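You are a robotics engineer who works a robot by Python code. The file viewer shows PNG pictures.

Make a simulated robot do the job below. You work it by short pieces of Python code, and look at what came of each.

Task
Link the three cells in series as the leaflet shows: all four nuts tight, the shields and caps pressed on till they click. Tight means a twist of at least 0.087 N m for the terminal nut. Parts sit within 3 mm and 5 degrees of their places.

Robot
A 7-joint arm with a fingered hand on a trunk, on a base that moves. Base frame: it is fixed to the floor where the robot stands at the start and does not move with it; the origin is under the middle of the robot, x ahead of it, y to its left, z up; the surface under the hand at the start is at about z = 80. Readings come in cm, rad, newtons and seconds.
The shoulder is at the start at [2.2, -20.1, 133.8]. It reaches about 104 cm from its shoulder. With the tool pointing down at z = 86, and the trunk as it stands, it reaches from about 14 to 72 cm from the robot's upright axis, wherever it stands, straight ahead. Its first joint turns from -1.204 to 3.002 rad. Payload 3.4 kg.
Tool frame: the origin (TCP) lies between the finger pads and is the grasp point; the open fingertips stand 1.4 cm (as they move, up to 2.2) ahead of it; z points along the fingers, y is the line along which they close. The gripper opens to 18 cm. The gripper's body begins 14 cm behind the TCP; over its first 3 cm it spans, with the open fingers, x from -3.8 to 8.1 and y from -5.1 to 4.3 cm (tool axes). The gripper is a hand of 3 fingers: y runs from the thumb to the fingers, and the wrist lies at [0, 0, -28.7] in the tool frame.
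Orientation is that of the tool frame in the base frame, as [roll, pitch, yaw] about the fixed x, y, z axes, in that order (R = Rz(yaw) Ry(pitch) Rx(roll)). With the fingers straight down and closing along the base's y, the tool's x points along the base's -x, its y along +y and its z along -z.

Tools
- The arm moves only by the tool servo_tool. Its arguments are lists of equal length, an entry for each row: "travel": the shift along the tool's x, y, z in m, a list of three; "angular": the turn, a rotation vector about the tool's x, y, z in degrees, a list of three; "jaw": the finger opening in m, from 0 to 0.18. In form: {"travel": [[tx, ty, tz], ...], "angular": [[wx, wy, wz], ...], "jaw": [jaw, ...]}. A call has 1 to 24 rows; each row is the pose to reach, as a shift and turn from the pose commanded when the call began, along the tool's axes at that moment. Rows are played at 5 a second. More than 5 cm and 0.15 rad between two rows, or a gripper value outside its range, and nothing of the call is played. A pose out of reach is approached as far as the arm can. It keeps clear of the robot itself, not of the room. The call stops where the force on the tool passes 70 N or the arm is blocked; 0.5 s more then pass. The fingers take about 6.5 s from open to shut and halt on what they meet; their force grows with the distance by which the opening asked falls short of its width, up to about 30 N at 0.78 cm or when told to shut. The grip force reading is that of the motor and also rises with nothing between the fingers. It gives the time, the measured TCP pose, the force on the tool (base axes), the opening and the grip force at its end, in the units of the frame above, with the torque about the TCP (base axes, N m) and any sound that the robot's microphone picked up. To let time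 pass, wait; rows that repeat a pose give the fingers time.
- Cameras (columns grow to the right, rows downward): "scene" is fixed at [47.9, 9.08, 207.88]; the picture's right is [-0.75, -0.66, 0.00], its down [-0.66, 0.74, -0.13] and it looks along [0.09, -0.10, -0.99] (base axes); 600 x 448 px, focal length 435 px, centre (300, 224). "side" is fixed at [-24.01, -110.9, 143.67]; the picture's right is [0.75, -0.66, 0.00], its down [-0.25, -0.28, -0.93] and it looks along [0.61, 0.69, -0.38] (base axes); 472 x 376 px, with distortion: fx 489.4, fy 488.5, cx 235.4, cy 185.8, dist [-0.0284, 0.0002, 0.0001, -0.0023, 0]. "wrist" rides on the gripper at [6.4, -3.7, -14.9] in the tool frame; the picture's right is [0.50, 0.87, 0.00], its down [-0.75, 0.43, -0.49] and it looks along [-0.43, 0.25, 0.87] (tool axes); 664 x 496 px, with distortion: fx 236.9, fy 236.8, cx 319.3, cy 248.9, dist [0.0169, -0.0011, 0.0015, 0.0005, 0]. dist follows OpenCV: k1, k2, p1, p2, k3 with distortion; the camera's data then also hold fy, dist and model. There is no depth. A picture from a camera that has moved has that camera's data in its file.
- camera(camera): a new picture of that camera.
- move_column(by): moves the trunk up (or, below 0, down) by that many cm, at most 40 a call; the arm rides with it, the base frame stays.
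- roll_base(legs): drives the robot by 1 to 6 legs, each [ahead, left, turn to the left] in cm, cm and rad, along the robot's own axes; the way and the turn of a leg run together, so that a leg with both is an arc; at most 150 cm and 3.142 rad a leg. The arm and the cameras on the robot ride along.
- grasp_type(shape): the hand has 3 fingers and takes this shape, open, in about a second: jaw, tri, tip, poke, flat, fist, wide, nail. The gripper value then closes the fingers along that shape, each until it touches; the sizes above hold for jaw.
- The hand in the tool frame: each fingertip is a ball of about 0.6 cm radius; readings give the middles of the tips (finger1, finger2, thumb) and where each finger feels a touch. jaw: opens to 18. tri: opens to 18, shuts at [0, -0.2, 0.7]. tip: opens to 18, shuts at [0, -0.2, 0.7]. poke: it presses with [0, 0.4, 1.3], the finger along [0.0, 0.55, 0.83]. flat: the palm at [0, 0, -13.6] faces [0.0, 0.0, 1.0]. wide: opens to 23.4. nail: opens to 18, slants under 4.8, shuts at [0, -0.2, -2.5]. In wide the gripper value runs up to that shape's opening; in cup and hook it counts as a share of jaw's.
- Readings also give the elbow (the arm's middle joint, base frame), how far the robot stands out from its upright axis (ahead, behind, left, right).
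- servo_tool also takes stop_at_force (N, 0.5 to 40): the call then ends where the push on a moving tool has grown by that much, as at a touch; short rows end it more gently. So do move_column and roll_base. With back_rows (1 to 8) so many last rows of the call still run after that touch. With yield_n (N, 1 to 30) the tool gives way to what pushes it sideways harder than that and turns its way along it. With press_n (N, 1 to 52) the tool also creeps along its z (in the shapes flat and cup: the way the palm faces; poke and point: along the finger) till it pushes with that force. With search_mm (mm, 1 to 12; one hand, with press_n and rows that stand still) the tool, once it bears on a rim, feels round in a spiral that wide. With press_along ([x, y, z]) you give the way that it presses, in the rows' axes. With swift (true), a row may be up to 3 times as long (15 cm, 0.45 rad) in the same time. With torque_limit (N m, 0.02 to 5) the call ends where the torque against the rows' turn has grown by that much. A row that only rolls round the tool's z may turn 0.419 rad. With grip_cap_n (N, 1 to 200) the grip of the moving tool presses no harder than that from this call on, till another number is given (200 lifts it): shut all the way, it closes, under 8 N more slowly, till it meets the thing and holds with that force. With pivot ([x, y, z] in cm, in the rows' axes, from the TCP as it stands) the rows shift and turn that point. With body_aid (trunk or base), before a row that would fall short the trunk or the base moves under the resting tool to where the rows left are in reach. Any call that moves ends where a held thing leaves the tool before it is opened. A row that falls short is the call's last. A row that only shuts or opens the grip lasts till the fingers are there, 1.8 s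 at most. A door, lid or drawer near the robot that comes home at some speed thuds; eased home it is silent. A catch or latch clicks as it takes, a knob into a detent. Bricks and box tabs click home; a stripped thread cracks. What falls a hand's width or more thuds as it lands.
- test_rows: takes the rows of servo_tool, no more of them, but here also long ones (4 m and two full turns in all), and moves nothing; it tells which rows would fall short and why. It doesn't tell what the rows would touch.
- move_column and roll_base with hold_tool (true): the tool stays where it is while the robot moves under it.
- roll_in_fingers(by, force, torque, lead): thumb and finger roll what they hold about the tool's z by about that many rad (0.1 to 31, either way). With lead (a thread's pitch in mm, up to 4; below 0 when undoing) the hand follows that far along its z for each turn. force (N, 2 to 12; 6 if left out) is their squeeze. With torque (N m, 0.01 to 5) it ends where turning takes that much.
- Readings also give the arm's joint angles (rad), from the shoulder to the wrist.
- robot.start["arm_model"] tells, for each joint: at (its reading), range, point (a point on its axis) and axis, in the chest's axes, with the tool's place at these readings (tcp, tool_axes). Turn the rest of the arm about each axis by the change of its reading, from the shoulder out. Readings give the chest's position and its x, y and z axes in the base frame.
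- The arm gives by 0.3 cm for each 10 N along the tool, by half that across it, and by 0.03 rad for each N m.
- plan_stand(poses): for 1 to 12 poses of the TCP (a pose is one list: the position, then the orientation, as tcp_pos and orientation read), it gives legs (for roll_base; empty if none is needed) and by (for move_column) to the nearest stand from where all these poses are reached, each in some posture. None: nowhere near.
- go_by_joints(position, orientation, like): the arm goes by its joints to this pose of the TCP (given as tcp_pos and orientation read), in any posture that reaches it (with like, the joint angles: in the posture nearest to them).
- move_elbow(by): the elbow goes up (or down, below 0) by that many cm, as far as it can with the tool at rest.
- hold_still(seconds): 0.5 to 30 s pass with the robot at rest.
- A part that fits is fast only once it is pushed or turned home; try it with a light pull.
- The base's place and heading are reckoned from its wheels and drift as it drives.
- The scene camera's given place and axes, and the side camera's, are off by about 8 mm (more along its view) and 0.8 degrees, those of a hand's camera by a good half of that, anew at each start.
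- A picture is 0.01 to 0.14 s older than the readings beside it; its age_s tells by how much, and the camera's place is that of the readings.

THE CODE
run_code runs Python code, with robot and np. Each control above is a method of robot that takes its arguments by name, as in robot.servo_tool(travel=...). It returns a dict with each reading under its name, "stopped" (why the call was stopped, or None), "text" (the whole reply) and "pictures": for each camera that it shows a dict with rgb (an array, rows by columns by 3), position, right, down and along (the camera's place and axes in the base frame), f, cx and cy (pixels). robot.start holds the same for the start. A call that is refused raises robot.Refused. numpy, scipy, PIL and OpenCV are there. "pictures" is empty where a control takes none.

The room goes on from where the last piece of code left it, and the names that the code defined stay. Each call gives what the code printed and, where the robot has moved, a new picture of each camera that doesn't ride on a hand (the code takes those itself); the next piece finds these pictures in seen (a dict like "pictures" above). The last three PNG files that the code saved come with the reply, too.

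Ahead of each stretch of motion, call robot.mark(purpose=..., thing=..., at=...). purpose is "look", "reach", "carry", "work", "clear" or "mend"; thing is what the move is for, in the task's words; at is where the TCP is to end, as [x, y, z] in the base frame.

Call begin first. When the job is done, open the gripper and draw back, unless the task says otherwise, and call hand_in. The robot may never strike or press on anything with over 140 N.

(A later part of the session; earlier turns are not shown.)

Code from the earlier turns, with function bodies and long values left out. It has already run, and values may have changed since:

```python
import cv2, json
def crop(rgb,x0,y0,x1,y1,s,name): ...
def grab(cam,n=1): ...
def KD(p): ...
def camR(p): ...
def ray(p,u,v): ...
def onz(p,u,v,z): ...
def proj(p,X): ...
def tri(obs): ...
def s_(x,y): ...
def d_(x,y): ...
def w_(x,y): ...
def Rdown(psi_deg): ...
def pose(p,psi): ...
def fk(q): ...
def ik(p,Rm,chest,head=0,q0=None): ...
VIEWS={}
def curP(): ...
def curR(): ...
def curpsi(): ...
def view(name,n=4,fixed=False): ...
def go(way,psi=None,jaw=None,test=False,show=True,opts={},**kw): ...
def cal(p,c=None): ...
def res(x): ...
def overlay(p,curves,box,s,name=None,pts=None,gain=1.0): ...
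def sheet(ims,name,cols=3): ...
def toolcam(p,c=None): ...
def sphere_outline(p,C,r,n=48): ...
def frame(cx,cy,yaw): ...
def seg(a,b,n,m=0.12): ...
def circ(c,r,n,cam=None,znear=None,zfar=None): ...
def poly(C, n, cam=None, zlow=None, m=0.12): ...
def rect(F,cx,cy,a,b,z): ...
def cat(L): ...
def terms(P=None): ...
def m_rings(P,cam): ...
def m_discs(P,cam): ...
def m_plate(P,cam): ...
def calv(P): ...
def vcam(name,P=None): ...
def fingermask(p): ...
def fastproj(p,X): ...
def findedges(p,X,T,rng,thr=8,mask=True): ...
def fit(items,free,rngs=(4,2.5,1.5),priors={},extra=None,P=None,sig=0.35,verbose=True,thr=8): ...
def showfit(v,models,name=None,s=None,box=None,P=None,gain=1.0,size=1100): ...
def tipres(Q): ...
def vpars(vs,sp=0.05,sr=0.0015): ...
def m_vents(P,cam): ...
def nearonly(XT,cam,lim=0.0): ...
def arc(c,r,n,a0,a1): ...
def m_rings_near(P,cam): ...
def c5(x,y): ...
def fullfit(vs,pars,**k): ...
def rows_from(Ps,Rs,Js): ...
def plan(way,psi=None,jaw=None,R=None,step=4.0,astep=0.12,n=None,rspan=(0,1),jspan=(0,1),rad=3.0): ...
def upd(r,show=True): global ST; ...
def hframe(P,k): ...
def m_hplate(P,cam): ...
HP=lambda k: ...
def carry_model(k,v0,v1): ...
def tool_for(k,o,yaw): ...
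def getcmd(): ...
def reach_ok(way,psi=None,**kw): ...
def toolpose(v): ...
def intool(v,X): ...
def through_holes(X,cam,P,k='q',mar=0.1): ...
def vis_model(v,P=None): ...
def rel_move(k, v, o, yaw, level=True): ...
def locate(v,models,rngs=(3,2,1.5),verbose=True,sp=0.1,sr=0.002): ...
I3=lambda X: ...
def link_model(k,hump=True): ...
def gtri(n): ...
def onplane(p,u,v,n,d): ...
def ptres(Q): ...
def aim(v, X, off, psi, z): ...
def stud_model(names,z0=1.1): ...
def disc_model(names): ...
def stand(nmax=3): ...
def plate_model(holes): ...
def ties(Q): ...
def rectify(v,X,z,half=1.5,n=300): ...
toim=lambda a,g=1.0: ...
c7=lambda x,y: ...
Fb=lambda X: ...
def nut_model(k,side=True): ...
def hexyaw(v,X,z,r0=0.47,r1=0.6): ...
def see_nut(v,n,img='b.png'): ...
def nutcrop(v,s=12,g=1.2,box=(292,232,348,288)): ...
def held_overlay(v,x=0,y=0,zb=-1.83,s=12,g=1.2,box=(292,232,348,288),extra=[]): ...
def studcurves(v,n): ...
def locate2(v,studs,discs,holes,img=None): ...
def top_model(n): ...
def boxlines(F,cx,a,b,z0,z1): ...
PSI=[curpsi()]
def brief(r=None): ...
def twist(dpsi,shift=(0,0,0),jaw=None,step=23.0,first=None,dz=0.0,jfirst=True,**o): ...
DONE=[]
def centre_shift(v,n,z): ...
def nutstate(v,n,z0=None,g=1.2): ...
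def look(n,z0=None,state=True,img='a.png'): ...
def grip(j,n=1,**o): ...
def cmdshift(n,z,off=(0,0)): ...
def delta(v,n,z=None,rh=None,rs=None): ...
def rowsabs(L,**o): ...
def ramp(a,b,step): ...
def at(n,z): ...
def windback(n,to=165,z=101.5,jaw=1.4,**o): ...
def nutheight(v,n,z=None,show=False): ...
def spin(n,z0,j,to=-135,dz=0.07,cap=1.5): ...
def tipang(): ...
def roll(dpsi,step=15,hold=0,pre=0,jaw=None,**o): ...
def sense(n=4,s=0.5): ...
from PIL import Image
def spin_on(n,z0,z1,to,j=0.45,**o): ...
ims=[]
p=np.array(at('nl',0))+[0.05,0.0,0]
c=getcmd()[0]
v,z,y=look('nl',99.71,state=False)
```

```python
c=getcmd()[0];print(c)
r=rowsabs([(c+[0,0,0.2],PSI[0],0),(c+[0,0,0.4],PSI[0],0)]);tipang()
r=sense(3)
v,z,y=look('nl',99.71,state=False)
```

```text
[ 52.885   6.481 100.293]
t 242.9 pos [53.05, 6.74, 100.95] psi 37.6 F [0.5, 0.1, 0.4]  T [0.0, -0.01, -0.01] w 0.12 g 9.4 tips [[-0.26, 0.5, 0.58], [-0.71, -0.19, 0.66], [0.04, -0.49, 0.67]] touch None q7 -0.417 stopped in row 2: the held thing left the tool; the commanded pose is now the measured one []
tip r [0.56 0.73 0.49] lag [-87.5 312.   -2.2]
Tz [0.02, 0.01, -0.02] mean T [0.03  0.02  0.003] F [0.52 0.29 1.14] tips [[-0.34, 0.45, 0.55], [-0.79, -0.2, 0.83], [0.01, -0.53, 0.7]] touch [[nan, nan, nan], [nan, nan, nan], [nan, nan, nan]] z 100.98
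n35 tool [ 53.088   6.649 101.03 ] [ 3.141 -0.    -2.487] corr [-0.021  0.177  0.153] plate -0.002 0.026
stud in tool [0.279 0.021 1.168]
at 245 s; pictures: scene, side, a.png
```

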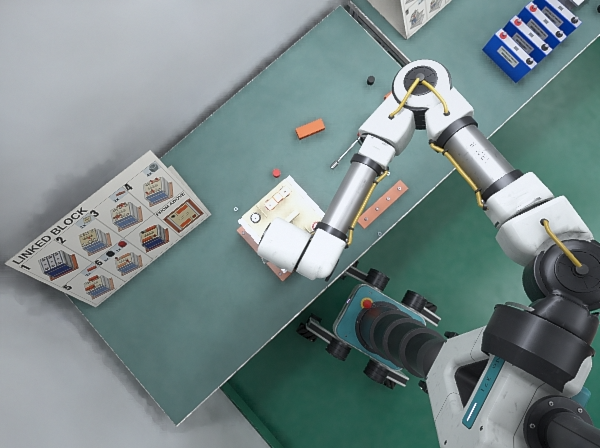

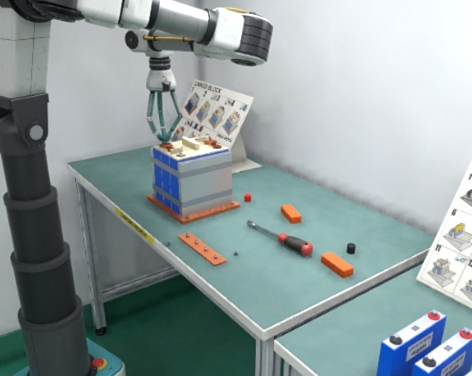

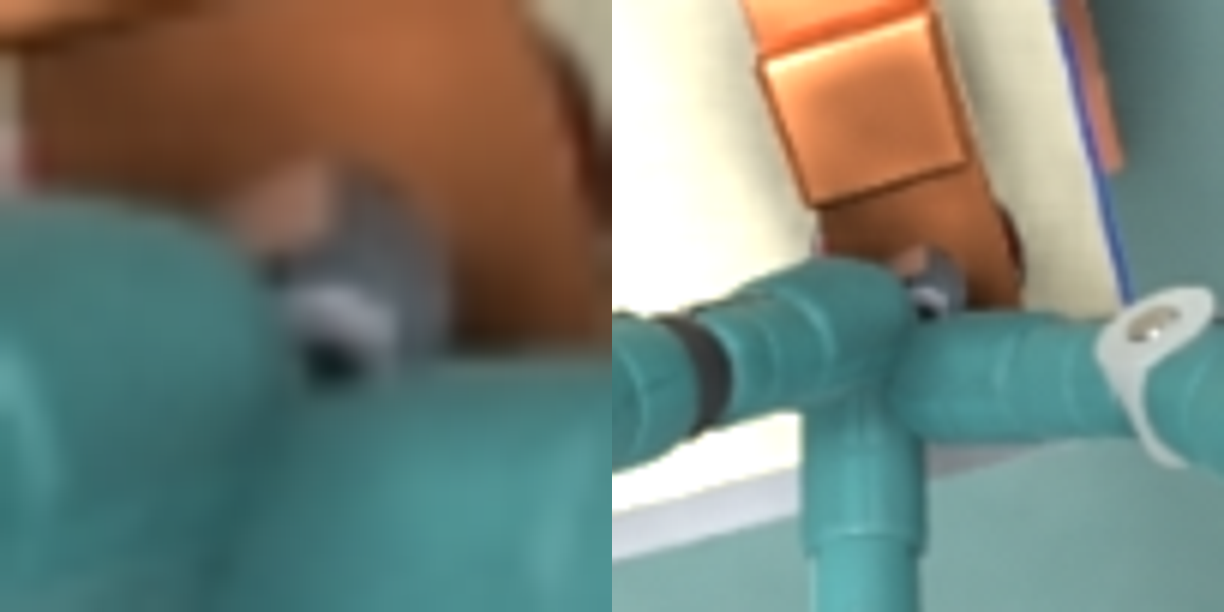

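```python
p=np.array(at('nl',0))+[0.02,-0.03,0]
r=rowsabs([(p+[0,0,101.2],45,1.4),(p+[0,0,101.2],53,1.4),(p+[0,0,101.15],60,1.4)],grip_cap_n=8);assert not r['stopped']
v,z,y=look('nl',99.71,img='b.png')
r=rowsabs([(p+[0,0,100.8],60,1.4),(p+[0,0,100.5],60,1.4),(p+[0,0,100.3],60,1.4)],stop_at_force=4);assert not r['stopped']
r=grip(0,n=3,grip_cap_n=10);tipang()
for i in range(3):
    r=roll(-7.5,step=4,torque_limit=0.16)
    if r['stopped'] or r['torque'][2]>0.15 or r['tcp_pos'][2]>100.6: break
r=sense(3)
v,z,y=look('nl',99.71,state=False)
```

```text
t 245.7 pos [52.95, 6.57, 101.11] psi 59.9 F [0.6, 0.1, 0.6]  T [-0.03, 0.02, -0.01] w 1.27 g 0.0 tips [[1.21, 0.74, 0.67], [-1.18, 0.61, 0.81], [-0.01, -1.33, 0.87]] touch None q7 -0.796  []
n36 tool [ 52.886   6.59  101.603] [ 3.138  0.005 -2.101] corr [ 0.129  0.164 -0.257] plate -0.032 0.007
nut top 99.679 yaw 0.8 (harmonic 52.1 3.1) r 0.529; stud in tool [ 0.106 -0.026  1.741]
t 246.8 pos [52.9, 6.54, 100.38] psi 59.9 F [-0.3, -0.1, 1.9]  T [-0.02, 0.03, 0.01] w 1.3 g 0.1 tips [[1.13, 0.69, 0.71], [-1.18, 0.61, 0.81], [-0.01, -1.33, 0.87]] touch [[1.37, 0.51, 1.22], None, None] q7 -0.798  []
t 248.2 pos [52.9, 6.56, 100.36] psi 59.9 F [0.7, -0.1, 1.5] [-0.19, -0.48, 2.36] T [-0.01, 0.01, 0.04] w 0.65 g 10.2 tips [[0.66, 0.36, 0.75], [-0.85, 0.52, 0.74], [-0.07, -0.9, 0.68]] touch [[0.4, 0.19, 0.62], [-0.5, 0.24, 0.71], [0.03, -0.48, 0.64]] q7 -0.798  []
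tip r [0.75 1.   0.9 ] lag [ 1.4 -1.5  6.9]
t 249.1 pos [52.92, 6.57, 100.35] psi 52.4 F [1.4, 0.0, 2.3]  T [-0.01, 0.02, 0.06] w 0.65 g 10.0 tips [[0.79, 0.26, 0.64], [-0.67, 0.59, 0.65], [-0.07, -0.9, 0.68]] touch [[0.41, 0.27, 0.87], [-0.43, 0.36, 0.62], [0.05, -0.49, 0.68]] q7 -0.668  []
tip r [0.83 0.89 0.9 ] lag [11.8  8.4  6.9]
t 250.0 pos [52.92, 6.53, 100.35] psi 45.1 F [1.0, 1.2, 3.1]  T [0.0, 0.0, 0.06] w 0.66 g 9.8 tips [[0.79, 0.26, 0.64], [-0.66, 0.69, 0.74], [-0.07, -0.9, 0.68]] touch [[0.38, 0.26, 0.79], [-0.53, 0.36, 0.65], [-0.02, -0.51, 0.71]] q7 -0.546  []
tip r [0.83 0.95 0.9 ] lag [11.8 13.3  6.9]
t 250.9 pos [52.93, 6.57, 100.29] psi 37.7 F [2.9, 0.5, 2.8]  T [-0.03, 0.0, 0.2] w 0.65 g 10.3 tips [[0.82, 0.22, 0.69], [-0.6, 0.69, 0.67], [-0.07, -0.9, 0.68]] touch [[0.51, 0.24, 0.76], [-0.38, 0.39, 0.66], [0.19, -0.98, 0.76]] q7 -0.424  []
tip r [0.85 0.91 0.9 ] lag [15.  16.   6.9]
Tz [0.2, 0.18, 0.28] mean T [0.   0.04 0.22] F [1.85 0.23 3.11] tips [[0.82, 0.22, 0.69], [-0.61, 0.64, 0.7], [-0.07, -0.9, 0.68]] touch [[0.47, 0.31, 0.83], [-0.45, 0.34, 0.71], [0.16, -1.05, 0.67]] z 100.29
n37 tool [ 52.827   6.524 100.365] [ 3.136 -0.001 -2.484] corr [-0.03   0.177  0.037] plate -0.013 0.025
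stud in tool [-0.005 -0.042  0.504]
at 252 s; pictures: scene, side, b.png, a.png
```

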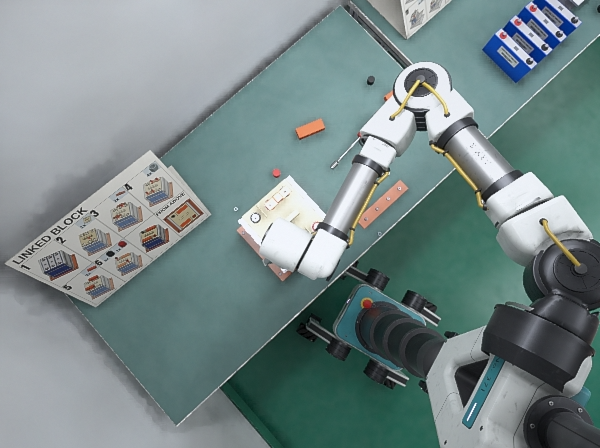

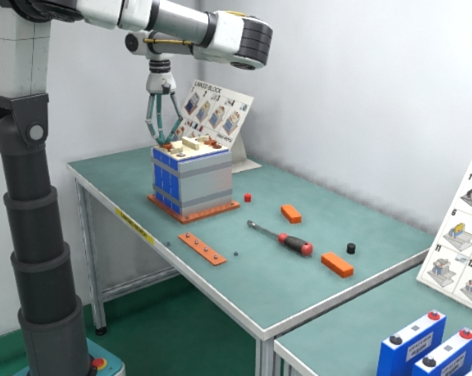

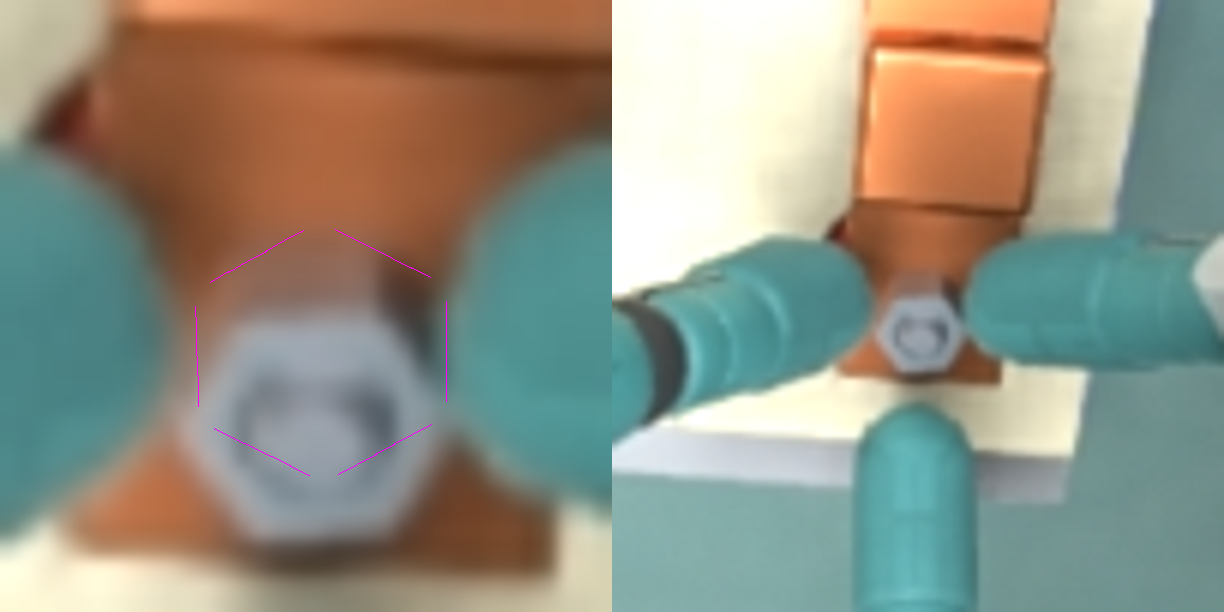

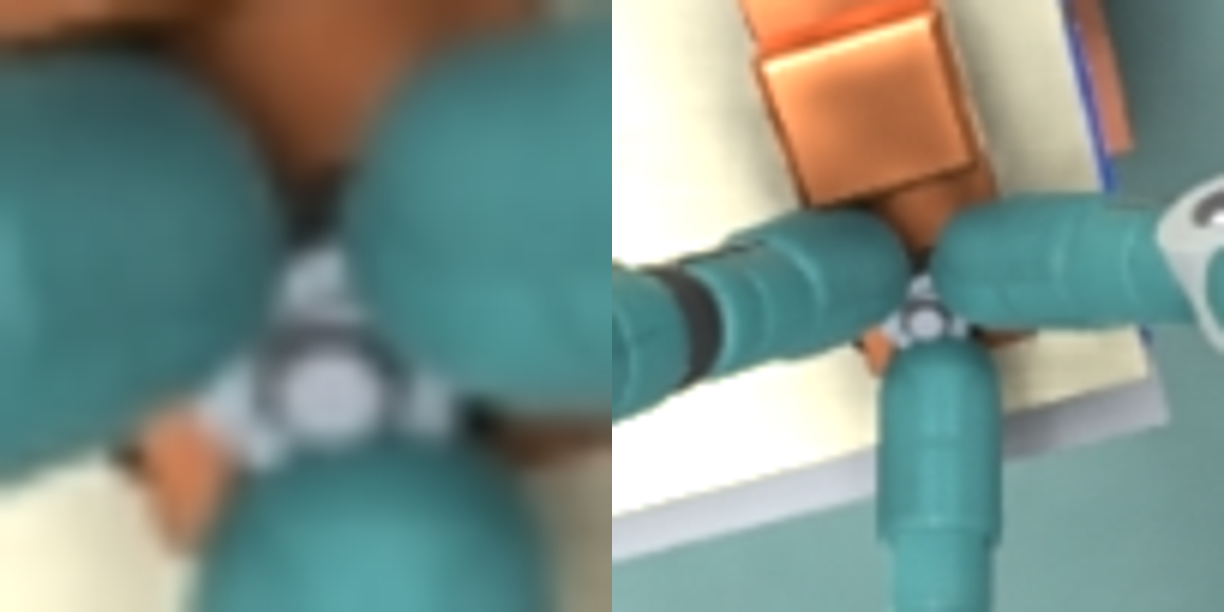

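```python
p=np.array(at('nl',0))+[-0.03,-0.03,0];p0=PSI[0]
r=rowsabs([(p+[0,0,100.33],p0+3,1.4),(p+[0,0,100.9],p0+3,1.4),(p+[0,0,101.55],p0,1.4),(p+[0,0,101.55],p0-8,1.4)]+[(p+[0,0,101.55],a,1.4) for a in ramp(p0-8,-57,23)]+[(p+[0,0,z_],-57,1.4) for z_ in (101.2,100.8,100.5,100.3)]);assert not r['stopped']
v,z,y=look('nl',99.71,img='b.png')
r=grip(0,n=3,grip_cap_n=13);tipang()
for d in (-14,-8,-7,-6):
    r=roll(d,step=5,torque_limit=0.16)
    if r['stopped'] or r['torque'][2]>0.16 or r['tcp_pos'][2]>100.6: break
r=sense(4)
v,z,y=look('nl',99.71,state=False)
```

```text
t 255.2 pos [52.95, 6.58, 100.32] psi -57.2 F [0.1, 0.6, 0.1]  T [0.01, 0.0, 0.0] w 1.41 g 0.0 tips [[1.22, 0.59, 0.68], [-1.08, 0.68, 0.69], [-0.05, -1.39, 0.69]] touch [None, None, [-0.49, -1.93, 0.53]] q7 1.182  []
n38 tool [ 52.966   6.49  100.381] [ 3.139 -0.005  2.145] corr [ 0.    -0.008  0.113] plate 0.002 -0.008
nut top 99.753 yaw 30.7 (harmonic 32.2 8.7) r 0.511; stud in tool [ 0.063 -0.092  0.52 ]
t 256.5 pos [52.94, 6.55, 100.26] psi -57.0 F [1.5, -0.3, 1.5] [0.85, 0.33, 1.21] T [-0.06, -0.17, 0.05] w 0.89 g 13.2 tips [[0.85, 0.56, 0.61], [-0.91, 0.66, 0.8], [0.0, -0.83, 0.55]] touch [[0.58, 0.39, 0.64], [-1.12, 0.29, 1.54], [-0.03, -0.46, 0.59]] q7 1.183  []
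tip r [1.02 1.12 0.83] lag [-3.4  3.   2.5]
t 257.6 pos [53.03, 6.51, 100.38] psi -70.6 F [2.0, -1.2, 0.0]  T [-0.02, -0.13, 0.1] w 0.9 g 13.1 tips [[0.85, 0.35, 0.66], [-0.83, 0.91, 0.79], [0.0, -0.83, 0.55]] touch [[0.71, 0.24, 0.56], [-0.91, 0.43, 1.58], [0.14, -0.62, 0.65]] q7 1.41  []
tip r [0.92 1.23 0.83] lag [ 7.6 14.6  2.5]
t 258.5 pos [53.04, 6.49, 100.38] psi -78.9 F [1.7, 0.0, -0.8]  T [-0.02, -0.14, 0.19] w 0.91 g 13.7 tips [[0.83, 0.28, 0.75], [-0.71, 1.01, 0.83], [0.0, -0.83, 0.55]] touch [[0.62, 0.21, 0.73], [-0.85, 0.69, 1.46], [0.06, -0.56, 0.63]] q7 1.545  []
tip r [0.88 1.23 0.83] lag [11.4 21.9  2.5]
Tz [0.21, 0.18, 0.15, 0.18] mean T [-0.02  -0.168  0.18 ] F [ 4.86 -2.08  0.67] tips [[0.08, 0.48, 0.45], [-0.86, 0.82, 0.83], [0.0, -1.01, 0.64]] touch [[nan, nan, nan], [-0.79, 0.51, 1.26], [0.12, -0.68, 0.72]] z 100.25
n39 tool [ 53.295   6.225 100.338] [3.138 0.    1.762] corr [-0.018  0.035  0.207] plate -0.017 0.008
stud in tool [ 0.35  -0.383  0.475]
at 261 s; pictures: scene, side, b.png, a.png
```

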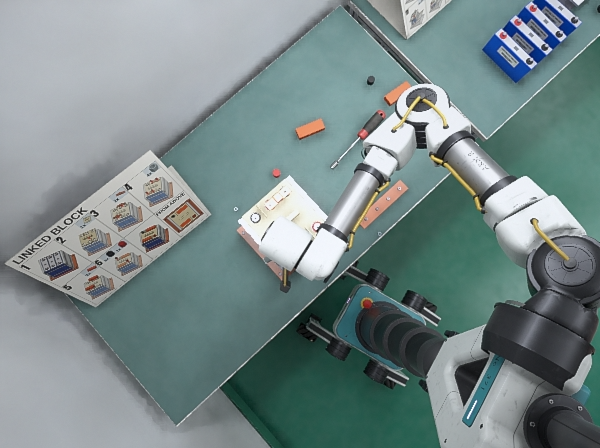

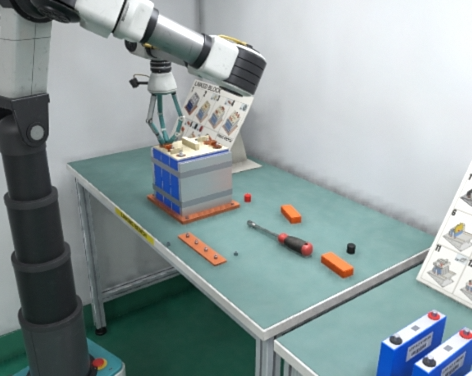

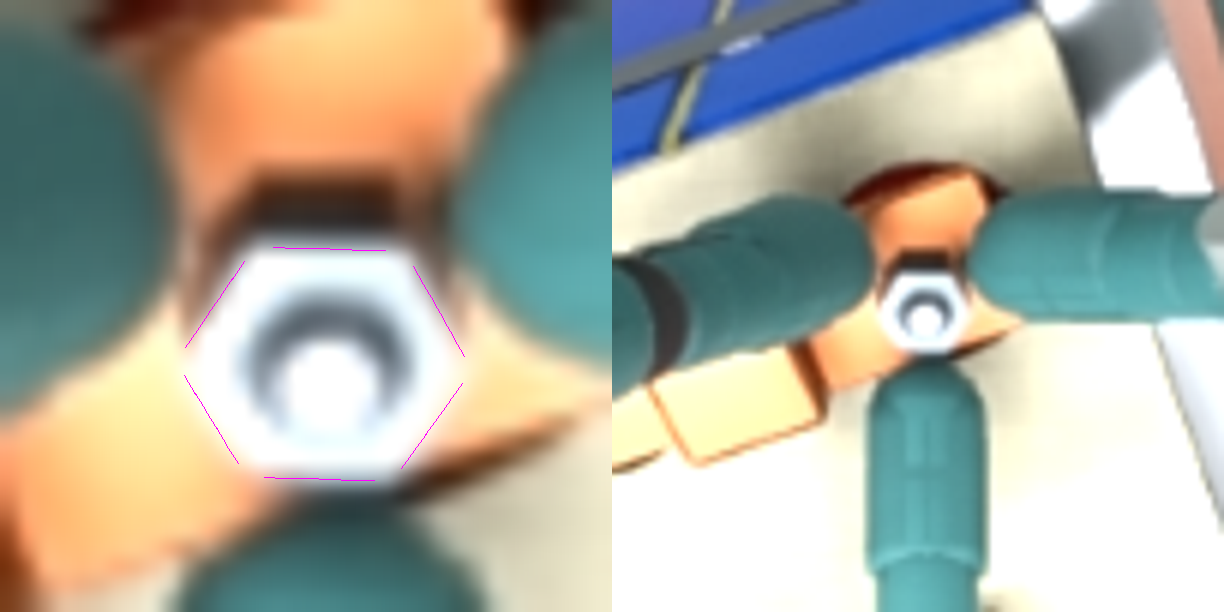

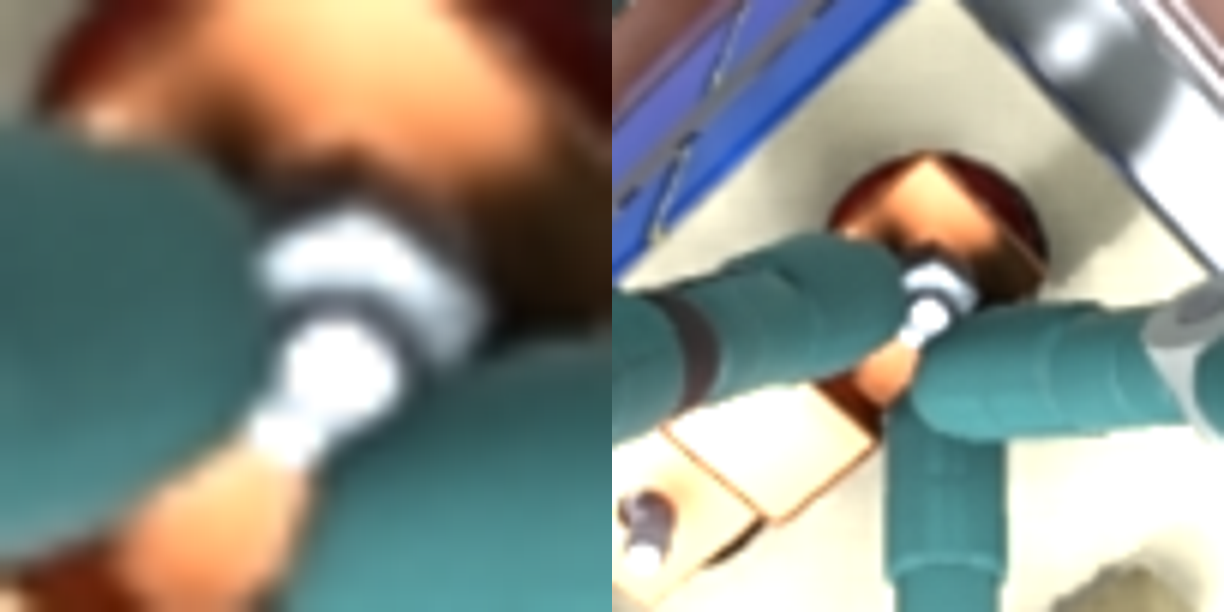

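```python
p=np.array(at('nl',0))+[-0.12,-0.0,0];p0=PSI[0]
r=rowsabs([(p+[0,0,100.45],p0+4,1.1),(p+[0,0,100.9],p0+11,1.1),(p+[0,0,101.1],p0+18,1.1),(p+[0,0,101.0],-55,1.1),(p+[0,0,100.65],-55,1.1),(p+[0,0,100.33],-55,1.1)]);assert not r['stopped']
tipang()
v,z,y=look('nl',99.71,img='b.png')
```

```text
t 262.3 pos [52.88, 6.63, 100.67] psi -54.8 F [0.9, 0.0, 12.1]  T [0.06, 0.01, 0.01] w 0.99 g 0.1 tips [[0.38, 0.42, 0.47], [-1.02, 0.64, 0.8], [0.03, -1.22, 0.68]] touch [[0.41, -0.03, 1.04], None, None] q7 1.148  []
tip r [0.57 1.2  1.22] lag [-17.9  -0.9   1.1]
n40 tool [ 52.952   6.609 100.807] [ 3.132 -0.002  2.185] corr [-0.132  0.041  0.059] plate 0.01 -0.0
nut top 99.757 yaw 50.6 (harmonic 51.3 1.8) r 0.502; stud in tool [-0.037 -0.154  0.944]
at 262 s; pictures: scene, side, b.png
```

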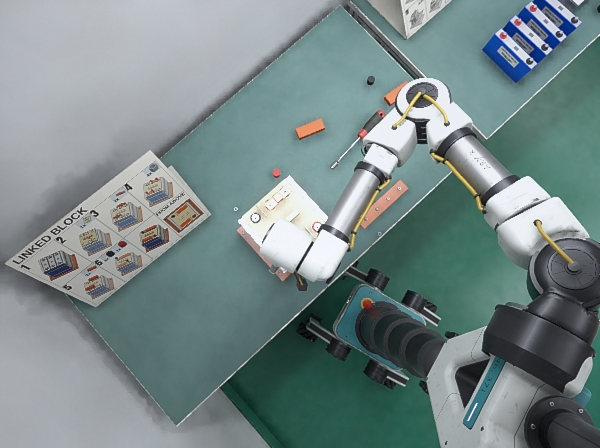

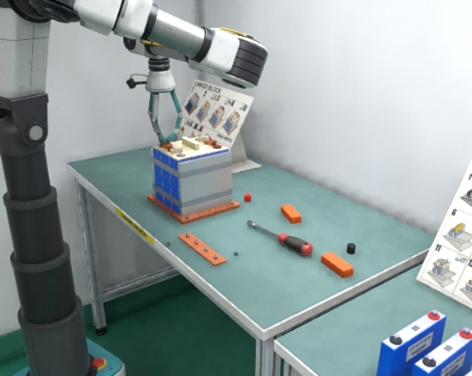

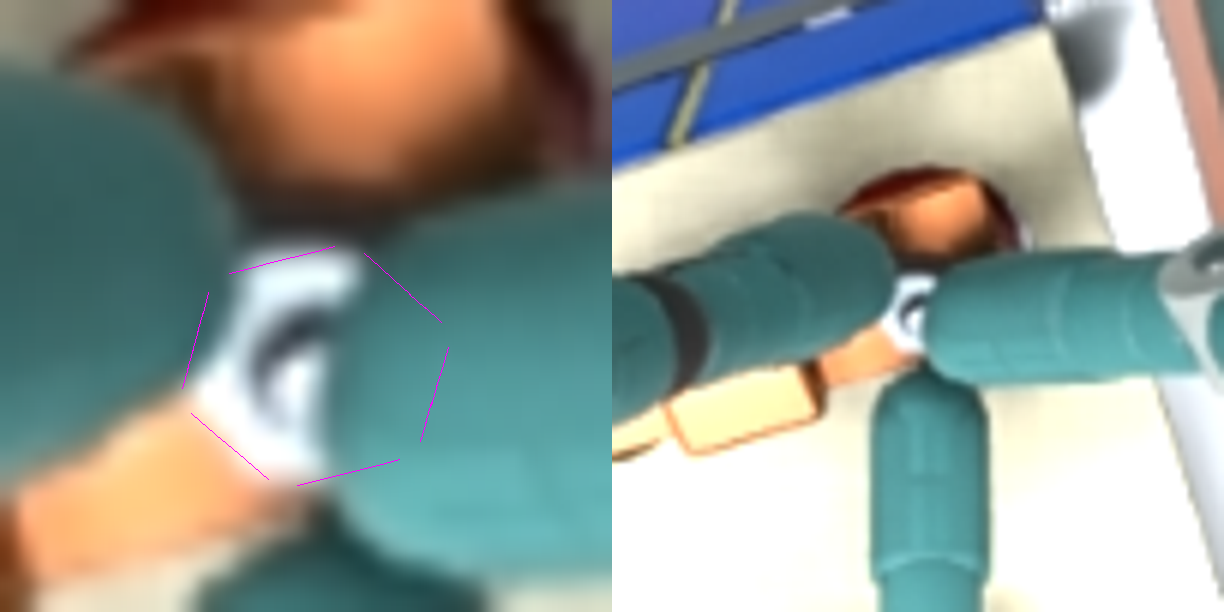

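```python
robot.mark(purpose='mend',thing='first nut',at=[float(x) for x in at('nl',100.35)])
p=np.array(at('nl',0))+[-0.16,-0.06,0]
r=rowsabs([(p+[0,0,101.4],-55,1.25),(p+[0,0,101.4],-55,1.25)]);tipang()
v,z,y=look('nl',99.71,img='b.png')
```

```text
t 263.2 pos [52.58, 6.49, 101.25] psi -54.9 F [-1.3, 0.3, -0.1]  T [-0.01, -0.03, 0.0] w 1.08 g 0.1 tips [[1.26, 0.76, 0.78], [-1.02, 0.64, 0.8], [-0.03, -1.3, 0.7]] touch None q7 1.161  []
tip r [1.47 1.2  1.3 ] lag [-1.1 -0.9  3.8]
n41 tool [ 52.699   6.503 101.321] [ 3.139 -0.002  2.182] corr [-0.024  0.043  0.111] plate 0.005 -0.0
nut top 99.760 yaw 28.7 (harmonic 31.2 6.8) r 0.498; stud in tool [-0.096  0.119  1.459]
at 263 s; pictures: scene, side, b.png
```

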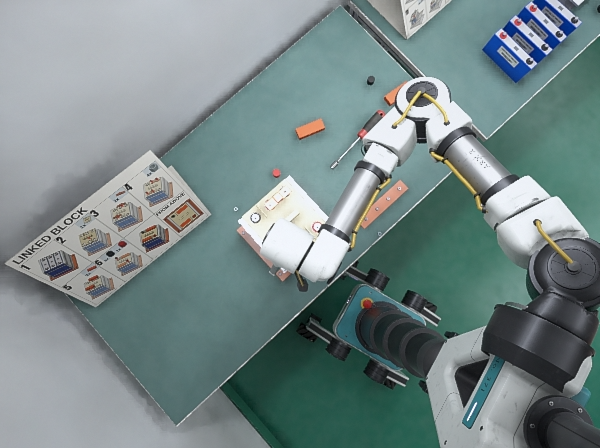

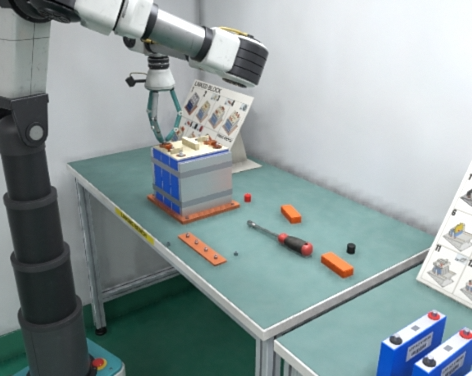

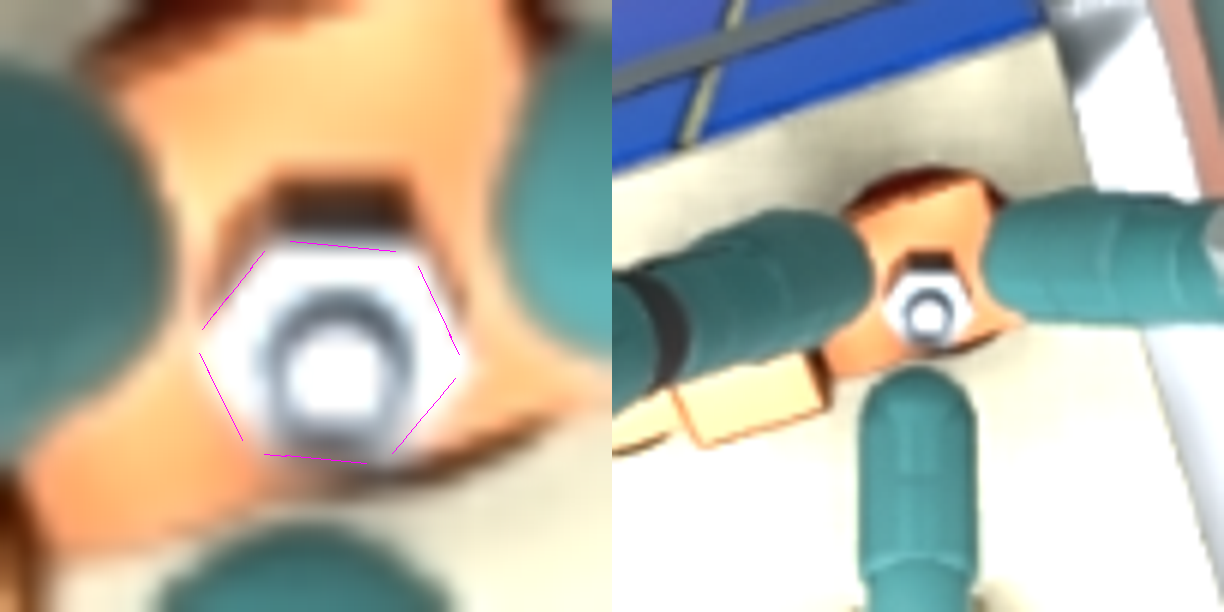

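```python
robot.mark(purpose='work',thing='first nut',at=[float(x) for x in at('nl',100.35)])
p=np.array(at('nl',0))+[-0.06,-0.04,0]
r=rowsabs([(p+[0,0,100.9],-55,1.25),(p+[0,0,100.5],-55,1.25),(p+[0,0,100.44],-55,0),(p+[0,0,100.44],-55,0)],grip_cap_n=2);tipang();assert not r['stopped']
r=rowsabs([(p+[0,0,100.2],-55,0)]*2);tipang();assert not r['stopped']
v,z,y=look('nl',99.71,state=False,img='b.png')
```

```text
t 264.9 pos [52.98, 6.45, 100.33] psi -54.9 F [-0.3, -0.4, 0.1]  T [-0.02, -0.02, -0.01] w 0.72 g 2.0 tips [[0.91, 0.5, 0.73], [-0.86, 0.49, 0.7], [0.0, -0.98, 0.59]] touch [[0.52, 0.32, 0.63], [-0.45, 0.28, 0.67], [0.05, -0.47, 0.69]] q7 1.15  []
tip r [1.04 0.99 0.98] lag [ 1.2 -3.3  2.5]
t 265.4 pos [52.96, 6.43, 100.32] psi -54.9 F [-0.3, 0.0, 2.9]  T [0.0, -0.03, 0.0] w 0.68 g 1.8 tips [[0.91, 0.5, 0.73], [-0.76, 0.53, 0.79], [0.0, -0.98, 0.59]] touch [[0.51, 0.26, 0.68], [-0.63, 0.29, 1.07], [0.04, -0.46, 0.64]] q7 1.15  []
tip r [1.04 0.93 0.98] lag [1.2 1.9 2.5]
n42 tool [ 52.91    6.508 100.407] [ 3.138 -0.002  2.183] corr [-0.023  0.073  0.052] plate 0.012 -0.004
stud in tool [ 0.021 -0.055  0.545]
at 265 s; pictures: scene, side, b.png
```

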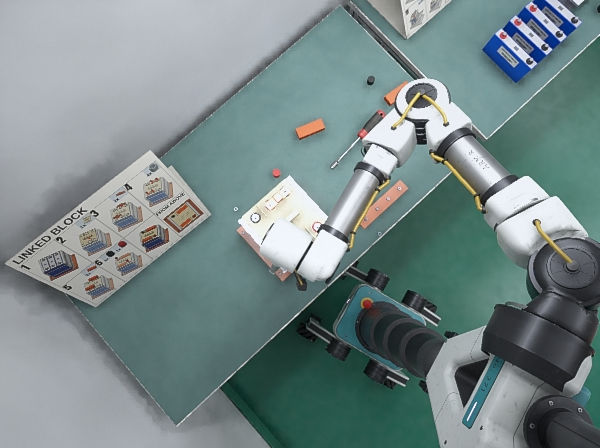

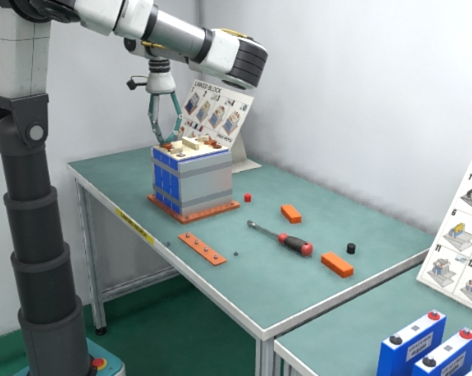

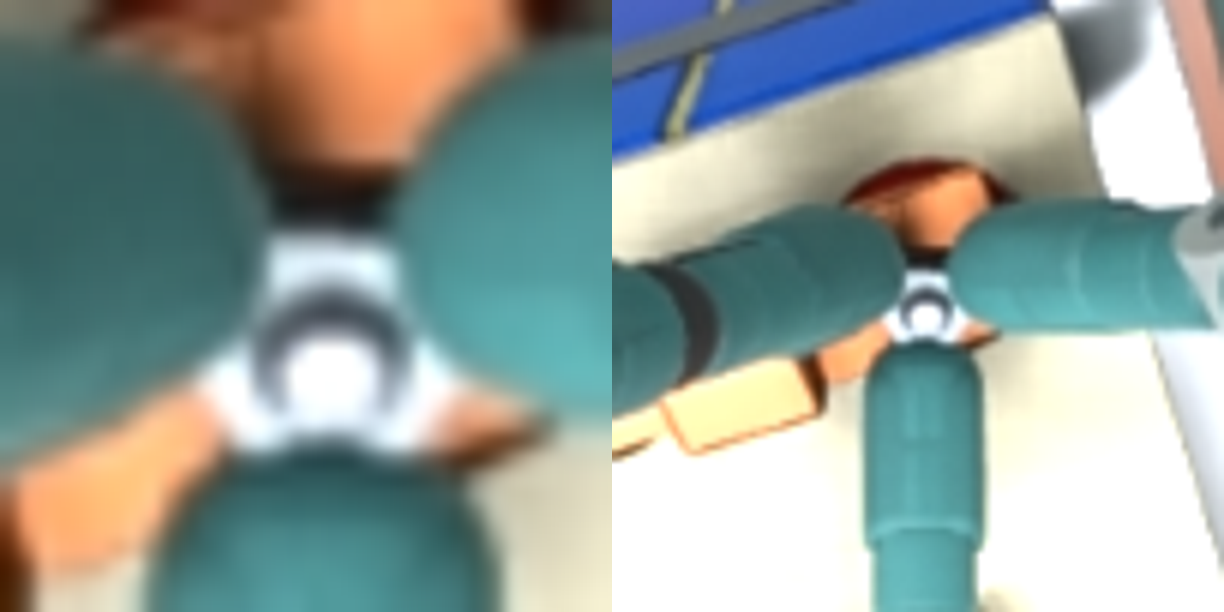

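```python
r=roll(-20,step=7,pre=2,torque_limit=0.14,grip_cap_n=12)
if not r['stopped'] and r['tcp_pos'][2]<100.6:
    r=roll(-14,step=7,torque_limit=0.09)
r=sense(2)
v,z,y=look('nl',99.71,state=False)
```

```text
t 267.0 pos [52.79, 6.44, 100.3] psi -75.1 F [-0.4, -0.7, -0.2]  T [0.0, -0.04, 0.07] w 0.68 g 11.2 tips [[0.85, 0.35, 0.66], [-0.58, 0.45, 0.66], [-0.06, -0.91, 0.71]] touch [[0.59, 0.24, 0.73], [-0.4, 0.3, 0.68], [0.09, -0.53, 0.72]] q7 1.485  []
tip r [0.92 0.73 0.91] lag [7.6 4.8 6.3]
t 268.1 pos [52.93, 6.65, 100.83] psi -88.9 F [0.9, 1.7, 9.7]  T [0.02, 0.02, 0.03] w 0.64 g 12.3 tips [[0.39, 0.42, 0.46], [-0.48, 0.4, 0.59], [0.02, -0.44, 0.48]] touch [[0.41, 0.18, 1.23], [-0.57, 0.17, 1.17], [0.0, -0.6, 1.22]] q7 1.716  []
tip r [0.57 0.62 0.44] lag [-17.1   6.8  -0.1]
Tz [0.01, -0.03] mean T [ 0.005 -0.005 -0.01 ] F [0.78 1.3  7.92] tips [[0.39, 0.42, 0.46], [-0.48, 0.4, 0.59], [0.02, -0.5, 0.48]] touch [[0.36, 0.18, 1.2], [-0.48, 0.16, 1.19], [0.0, -0.66, 1.18]] z 100.83
n43 tool [ 53.028   6.544 100.72 ] [ 3.139 -0.006  1.585] corr [-0.026  0.093  0.086] plate -0.019 0.018
stud in tool [-0.051 -0.177  0.857]
at 269 s; pictures: scene, side, a.png
```

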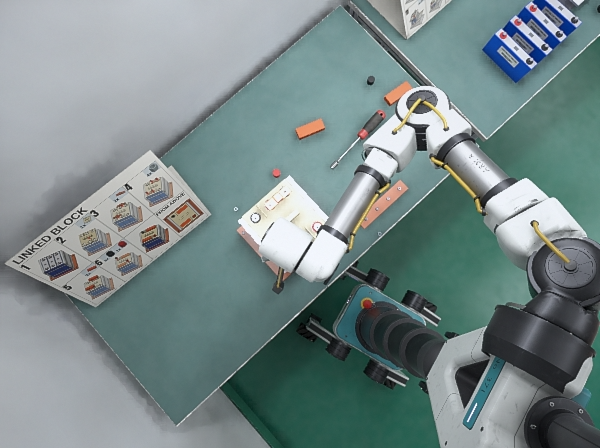

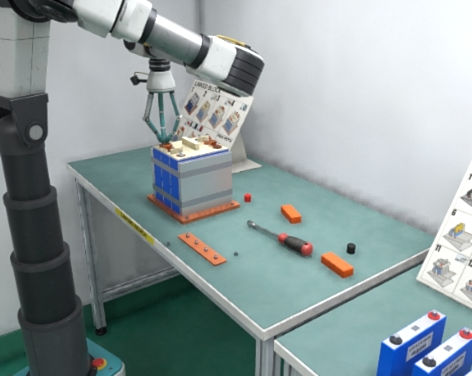

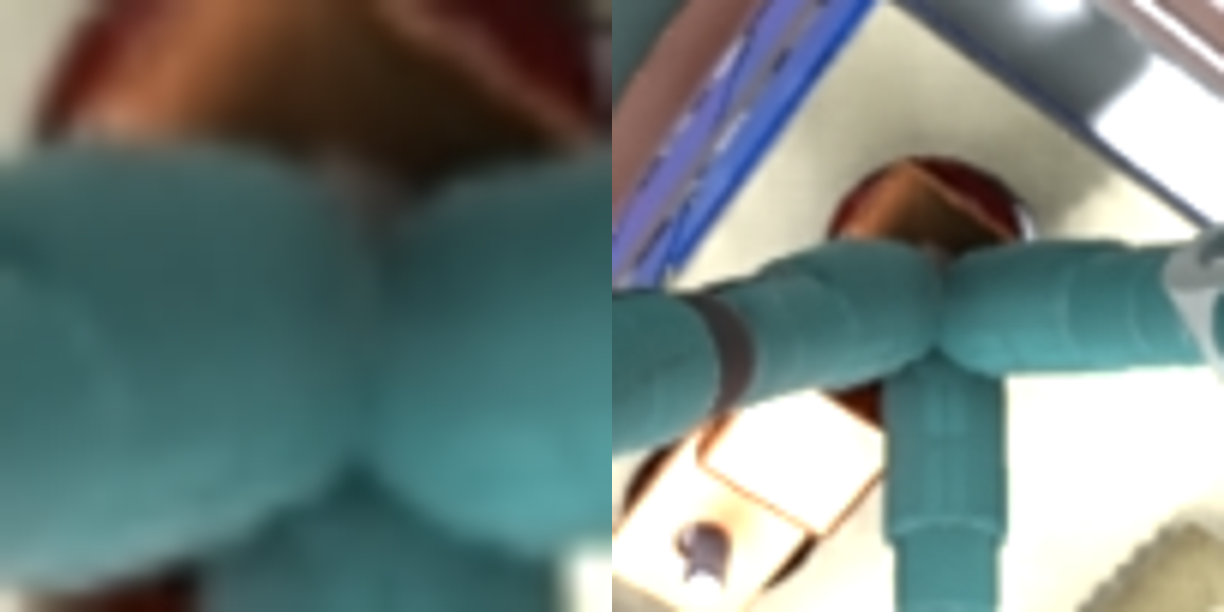

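```python
DONE.append('nl')
am=robot.start['arm_model']
print(am)
for k,p in VIEWS.items():
    if k.startswith('w'):
        try:
            u=proj(vcam(k),[[61.5,-21,81],[60.5,-44,81]]);print(k,np.round(p['tcp'],1),np.round(u).tolist())
        except Exception as e: print(k,e)
```

```text
{'at': [1.28997, 1.67761, -1.13307, 2.00608, 1.65702, -1.69908, -1.2315], 'range': [[-1.15192, 2.96706], [-0.40143, 2.56563], [-2.56563, 2.56563], [0.03491, 2.51327], [-2.86234, 2.86234], [-2.00713, 2.00713], [-3.00197, 3.00197]], 'point': [[1.83, -11.74, 0.13], [1.83, -19.23, 0.18], [0.65, -30.71, 0.6], [1.04, -57.79, 2.07], [12.69, -57.04, 3.87], [37.47, -55.26, 7.09], [37.51, -55.33, 1.59]], 'axis': [[0.0, -1.0, 0.0064], [-0.276, -0.0062, -0.9611], [-0.1024, -0.9941, 0.0358], [-0.1552, 0.0515, 0.9865], [0.9342, 0.3325, 0.1296], [0.3335, -0.9426, 0.0145], [0.0065, -0.0131, -0.9999]], 'slides': [False, False, False, False, False, False, False], 'tcp': [37.66, -55.64, -21.63], 'tool_axes': [[-1.0, -0.0009, -0.0065], [-0.0008, 0.9999, -0.0131], [0.0065, -0.0131, -0.9999]]}
w0 [ 37.9 -57.  111.1] [[393.0, 320.0], [318.0, 282.0]]
w1 [ 59.8 -45.9 111. ] [[398.0, 251.0], [322.0, 175.0]]
w2 [ 61.1 -21.1 109.1] [[317.0, 170.0], [220.0, 19.0]]
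w3 [ 59.8   1.4 107.1] [[229.0, 4.0], [59.0, -388.0]]
w4 [64.3 31.9 98.2] [[4414.0, 21620.0], [-15265.0, -76302.0]]
w5 [62.9 33.7 82.4] [[430.0, 729.0], [514.0, 1114.0]]
w6 [62.9 33.7 82.3] [[445.0, 798.0], [512.0, 1109.0]]
w7 [ 62.7  31.  100.6] [[384.0, 877.0], [-306603.0, -3176456.0]]
w8 [64.7 31.4 81.8] [[437.0, 893.0], [478.0, 1093.0]]
w9 [64.5 31.6 82. ] [[430.0, 853.0], [479.0, 1099.0]]
w10 [64.5 31.7 84.3] [[-221.0, -2817.0], [491.0, 1176.0]]
w11 [ 57.9   1.  103.4] [[374.0, -35.0], [578.0, -514.0]]
w12 [ 57.8   0.8 100.6] [[383.0, -48.0], [618.0, -587.0]]
w13 [58.   1.1 99.7] [[385.0, -53.0], [628.0, -610.0]]
w14 [ 61.5   0.  104.9] [[401.0, 8.0], [606.0, -363.0]]
w15 [ 61.5  -0.  104.9] [[401.0, 9.0], [606.0, -362.0]]
w16 [78.9 -4.4 84.5] [[607.0, 231.0], [1116.0, -35.0]]
w17 [78.3 -4.8 78.6] [[705.0, 272.0], [908.0, 87.0]]
w18 [78.4 -4.6 78.2] [[715.0, 277.0], [706.0, 150.0]]
w19 [78.5 -4.7 78.2] [[714.0, 276.0], [720.0, 145.0]]
w20 [78.4 -4.7 80.5] [[666.0, 256.0], [1217.0, -28.0]]
w21 [63.5 -2.2 99. ] [[413.0, 15.0], [665.0, -480.0]]
w22 [63.5 -2.2 96.7] [[417.0, 4.0], [697.0, -561.0]]
w23 [ 63.5  -2.1 100.7] [[405.0, 17.0], [631.0, -449.0]]
w24 [ 84.9 -27.   82.5] [[570.0, -560.0], [-128.0, -371.0]]
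w25 [ 85.1 -26.7  78.2] [[-590.0, 2985.0], [155880.0, 199579.0]]
w26 [ 85.1 -26.8  80.6] [[604.0, -635.0], [1718.0, 2167.0]]
w27 [53.   3.7 98.8] [[307.0, 322.0], [264.0, 388.0]]
w28 [53.3  4.  96.8] [[304.0, 330.0], [261.0, 397.0]]
w29 [ 53.3   3.9 105.8] [[307.0, 297.0], [268.0, 360.0]]
w30 [43.6  4.9 80.9] [[352.0, 454.0], [278.0, 509.0]]
w31 [43.7  5.  78.2] [[352.0, 482.0], [274.0, 534.0]]
w32 [43.6  5.  78.2] [[353.0, 482.0], [274.0, 534.0]]
w33 [43.6  5.2 80.7] [[350.0, 456.0], [276.0, 511.0]]
w34 [53.   6.4 98.8] [[224.0, 309.0], [142.0, 357.0]]
w35 [52.9  6.6 97.2] [[221.0, 316.0], [136.0, 364.0]]
w36 [52.8  6.6 97.3] [[297.0, 337.0], [253.0, 399.0]]
at 269 s; pictures: none, as the robot has not moved
```

```python
def rect2(v,x0,x1,y0,y1,z,s=50):
    xs=np.arange(x1,x0,-1/s);ys=np.arange(y1,y0,-1/s);G=np.stack([xs[:,None]+0*ys[None],ys[None]+0*xs[:,None],np.full((len(xs),len(ys)),z)],-1).reshape(-1,3)
    u=fastproj(vcam(v),G).reshape(len(xs),len(ys),2).astype(np.float32)
    a=cv2.remap(VIEWS[v]['rgb'].astype(np.float32),u[...,0],u[...,1],cv2.INTER_CUBIC)
    im=Image.fromarray(np.clip(a*1.25,0,255).astype(np.uint8));from PIL import ImageDraw;d=ImageDraw.Draw(im)
    for y in range(int(np.ceil(y0)),int(y1)+1): d.line([((y1-y)*s,0),((y1-y)*s,8)],fill='yellow');d.text(((y1-y)*s+2,8),str(y),fill='yellow')
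    for x in range(int(np.ceil(x0)),int(x1)+1): d.line([(0,(x1-x)*s),(8,(x1-x)*s)],fill='yellow');d.text((10,(x1-x)*s-5),str(x),fill='yellow')
    return im
sheet([rect2(v,58,64,-47,-18,81.2) for v in ('w1','w2','w0')],'a.png',1)
```

```text
at 269 s; pictures: a.png
```

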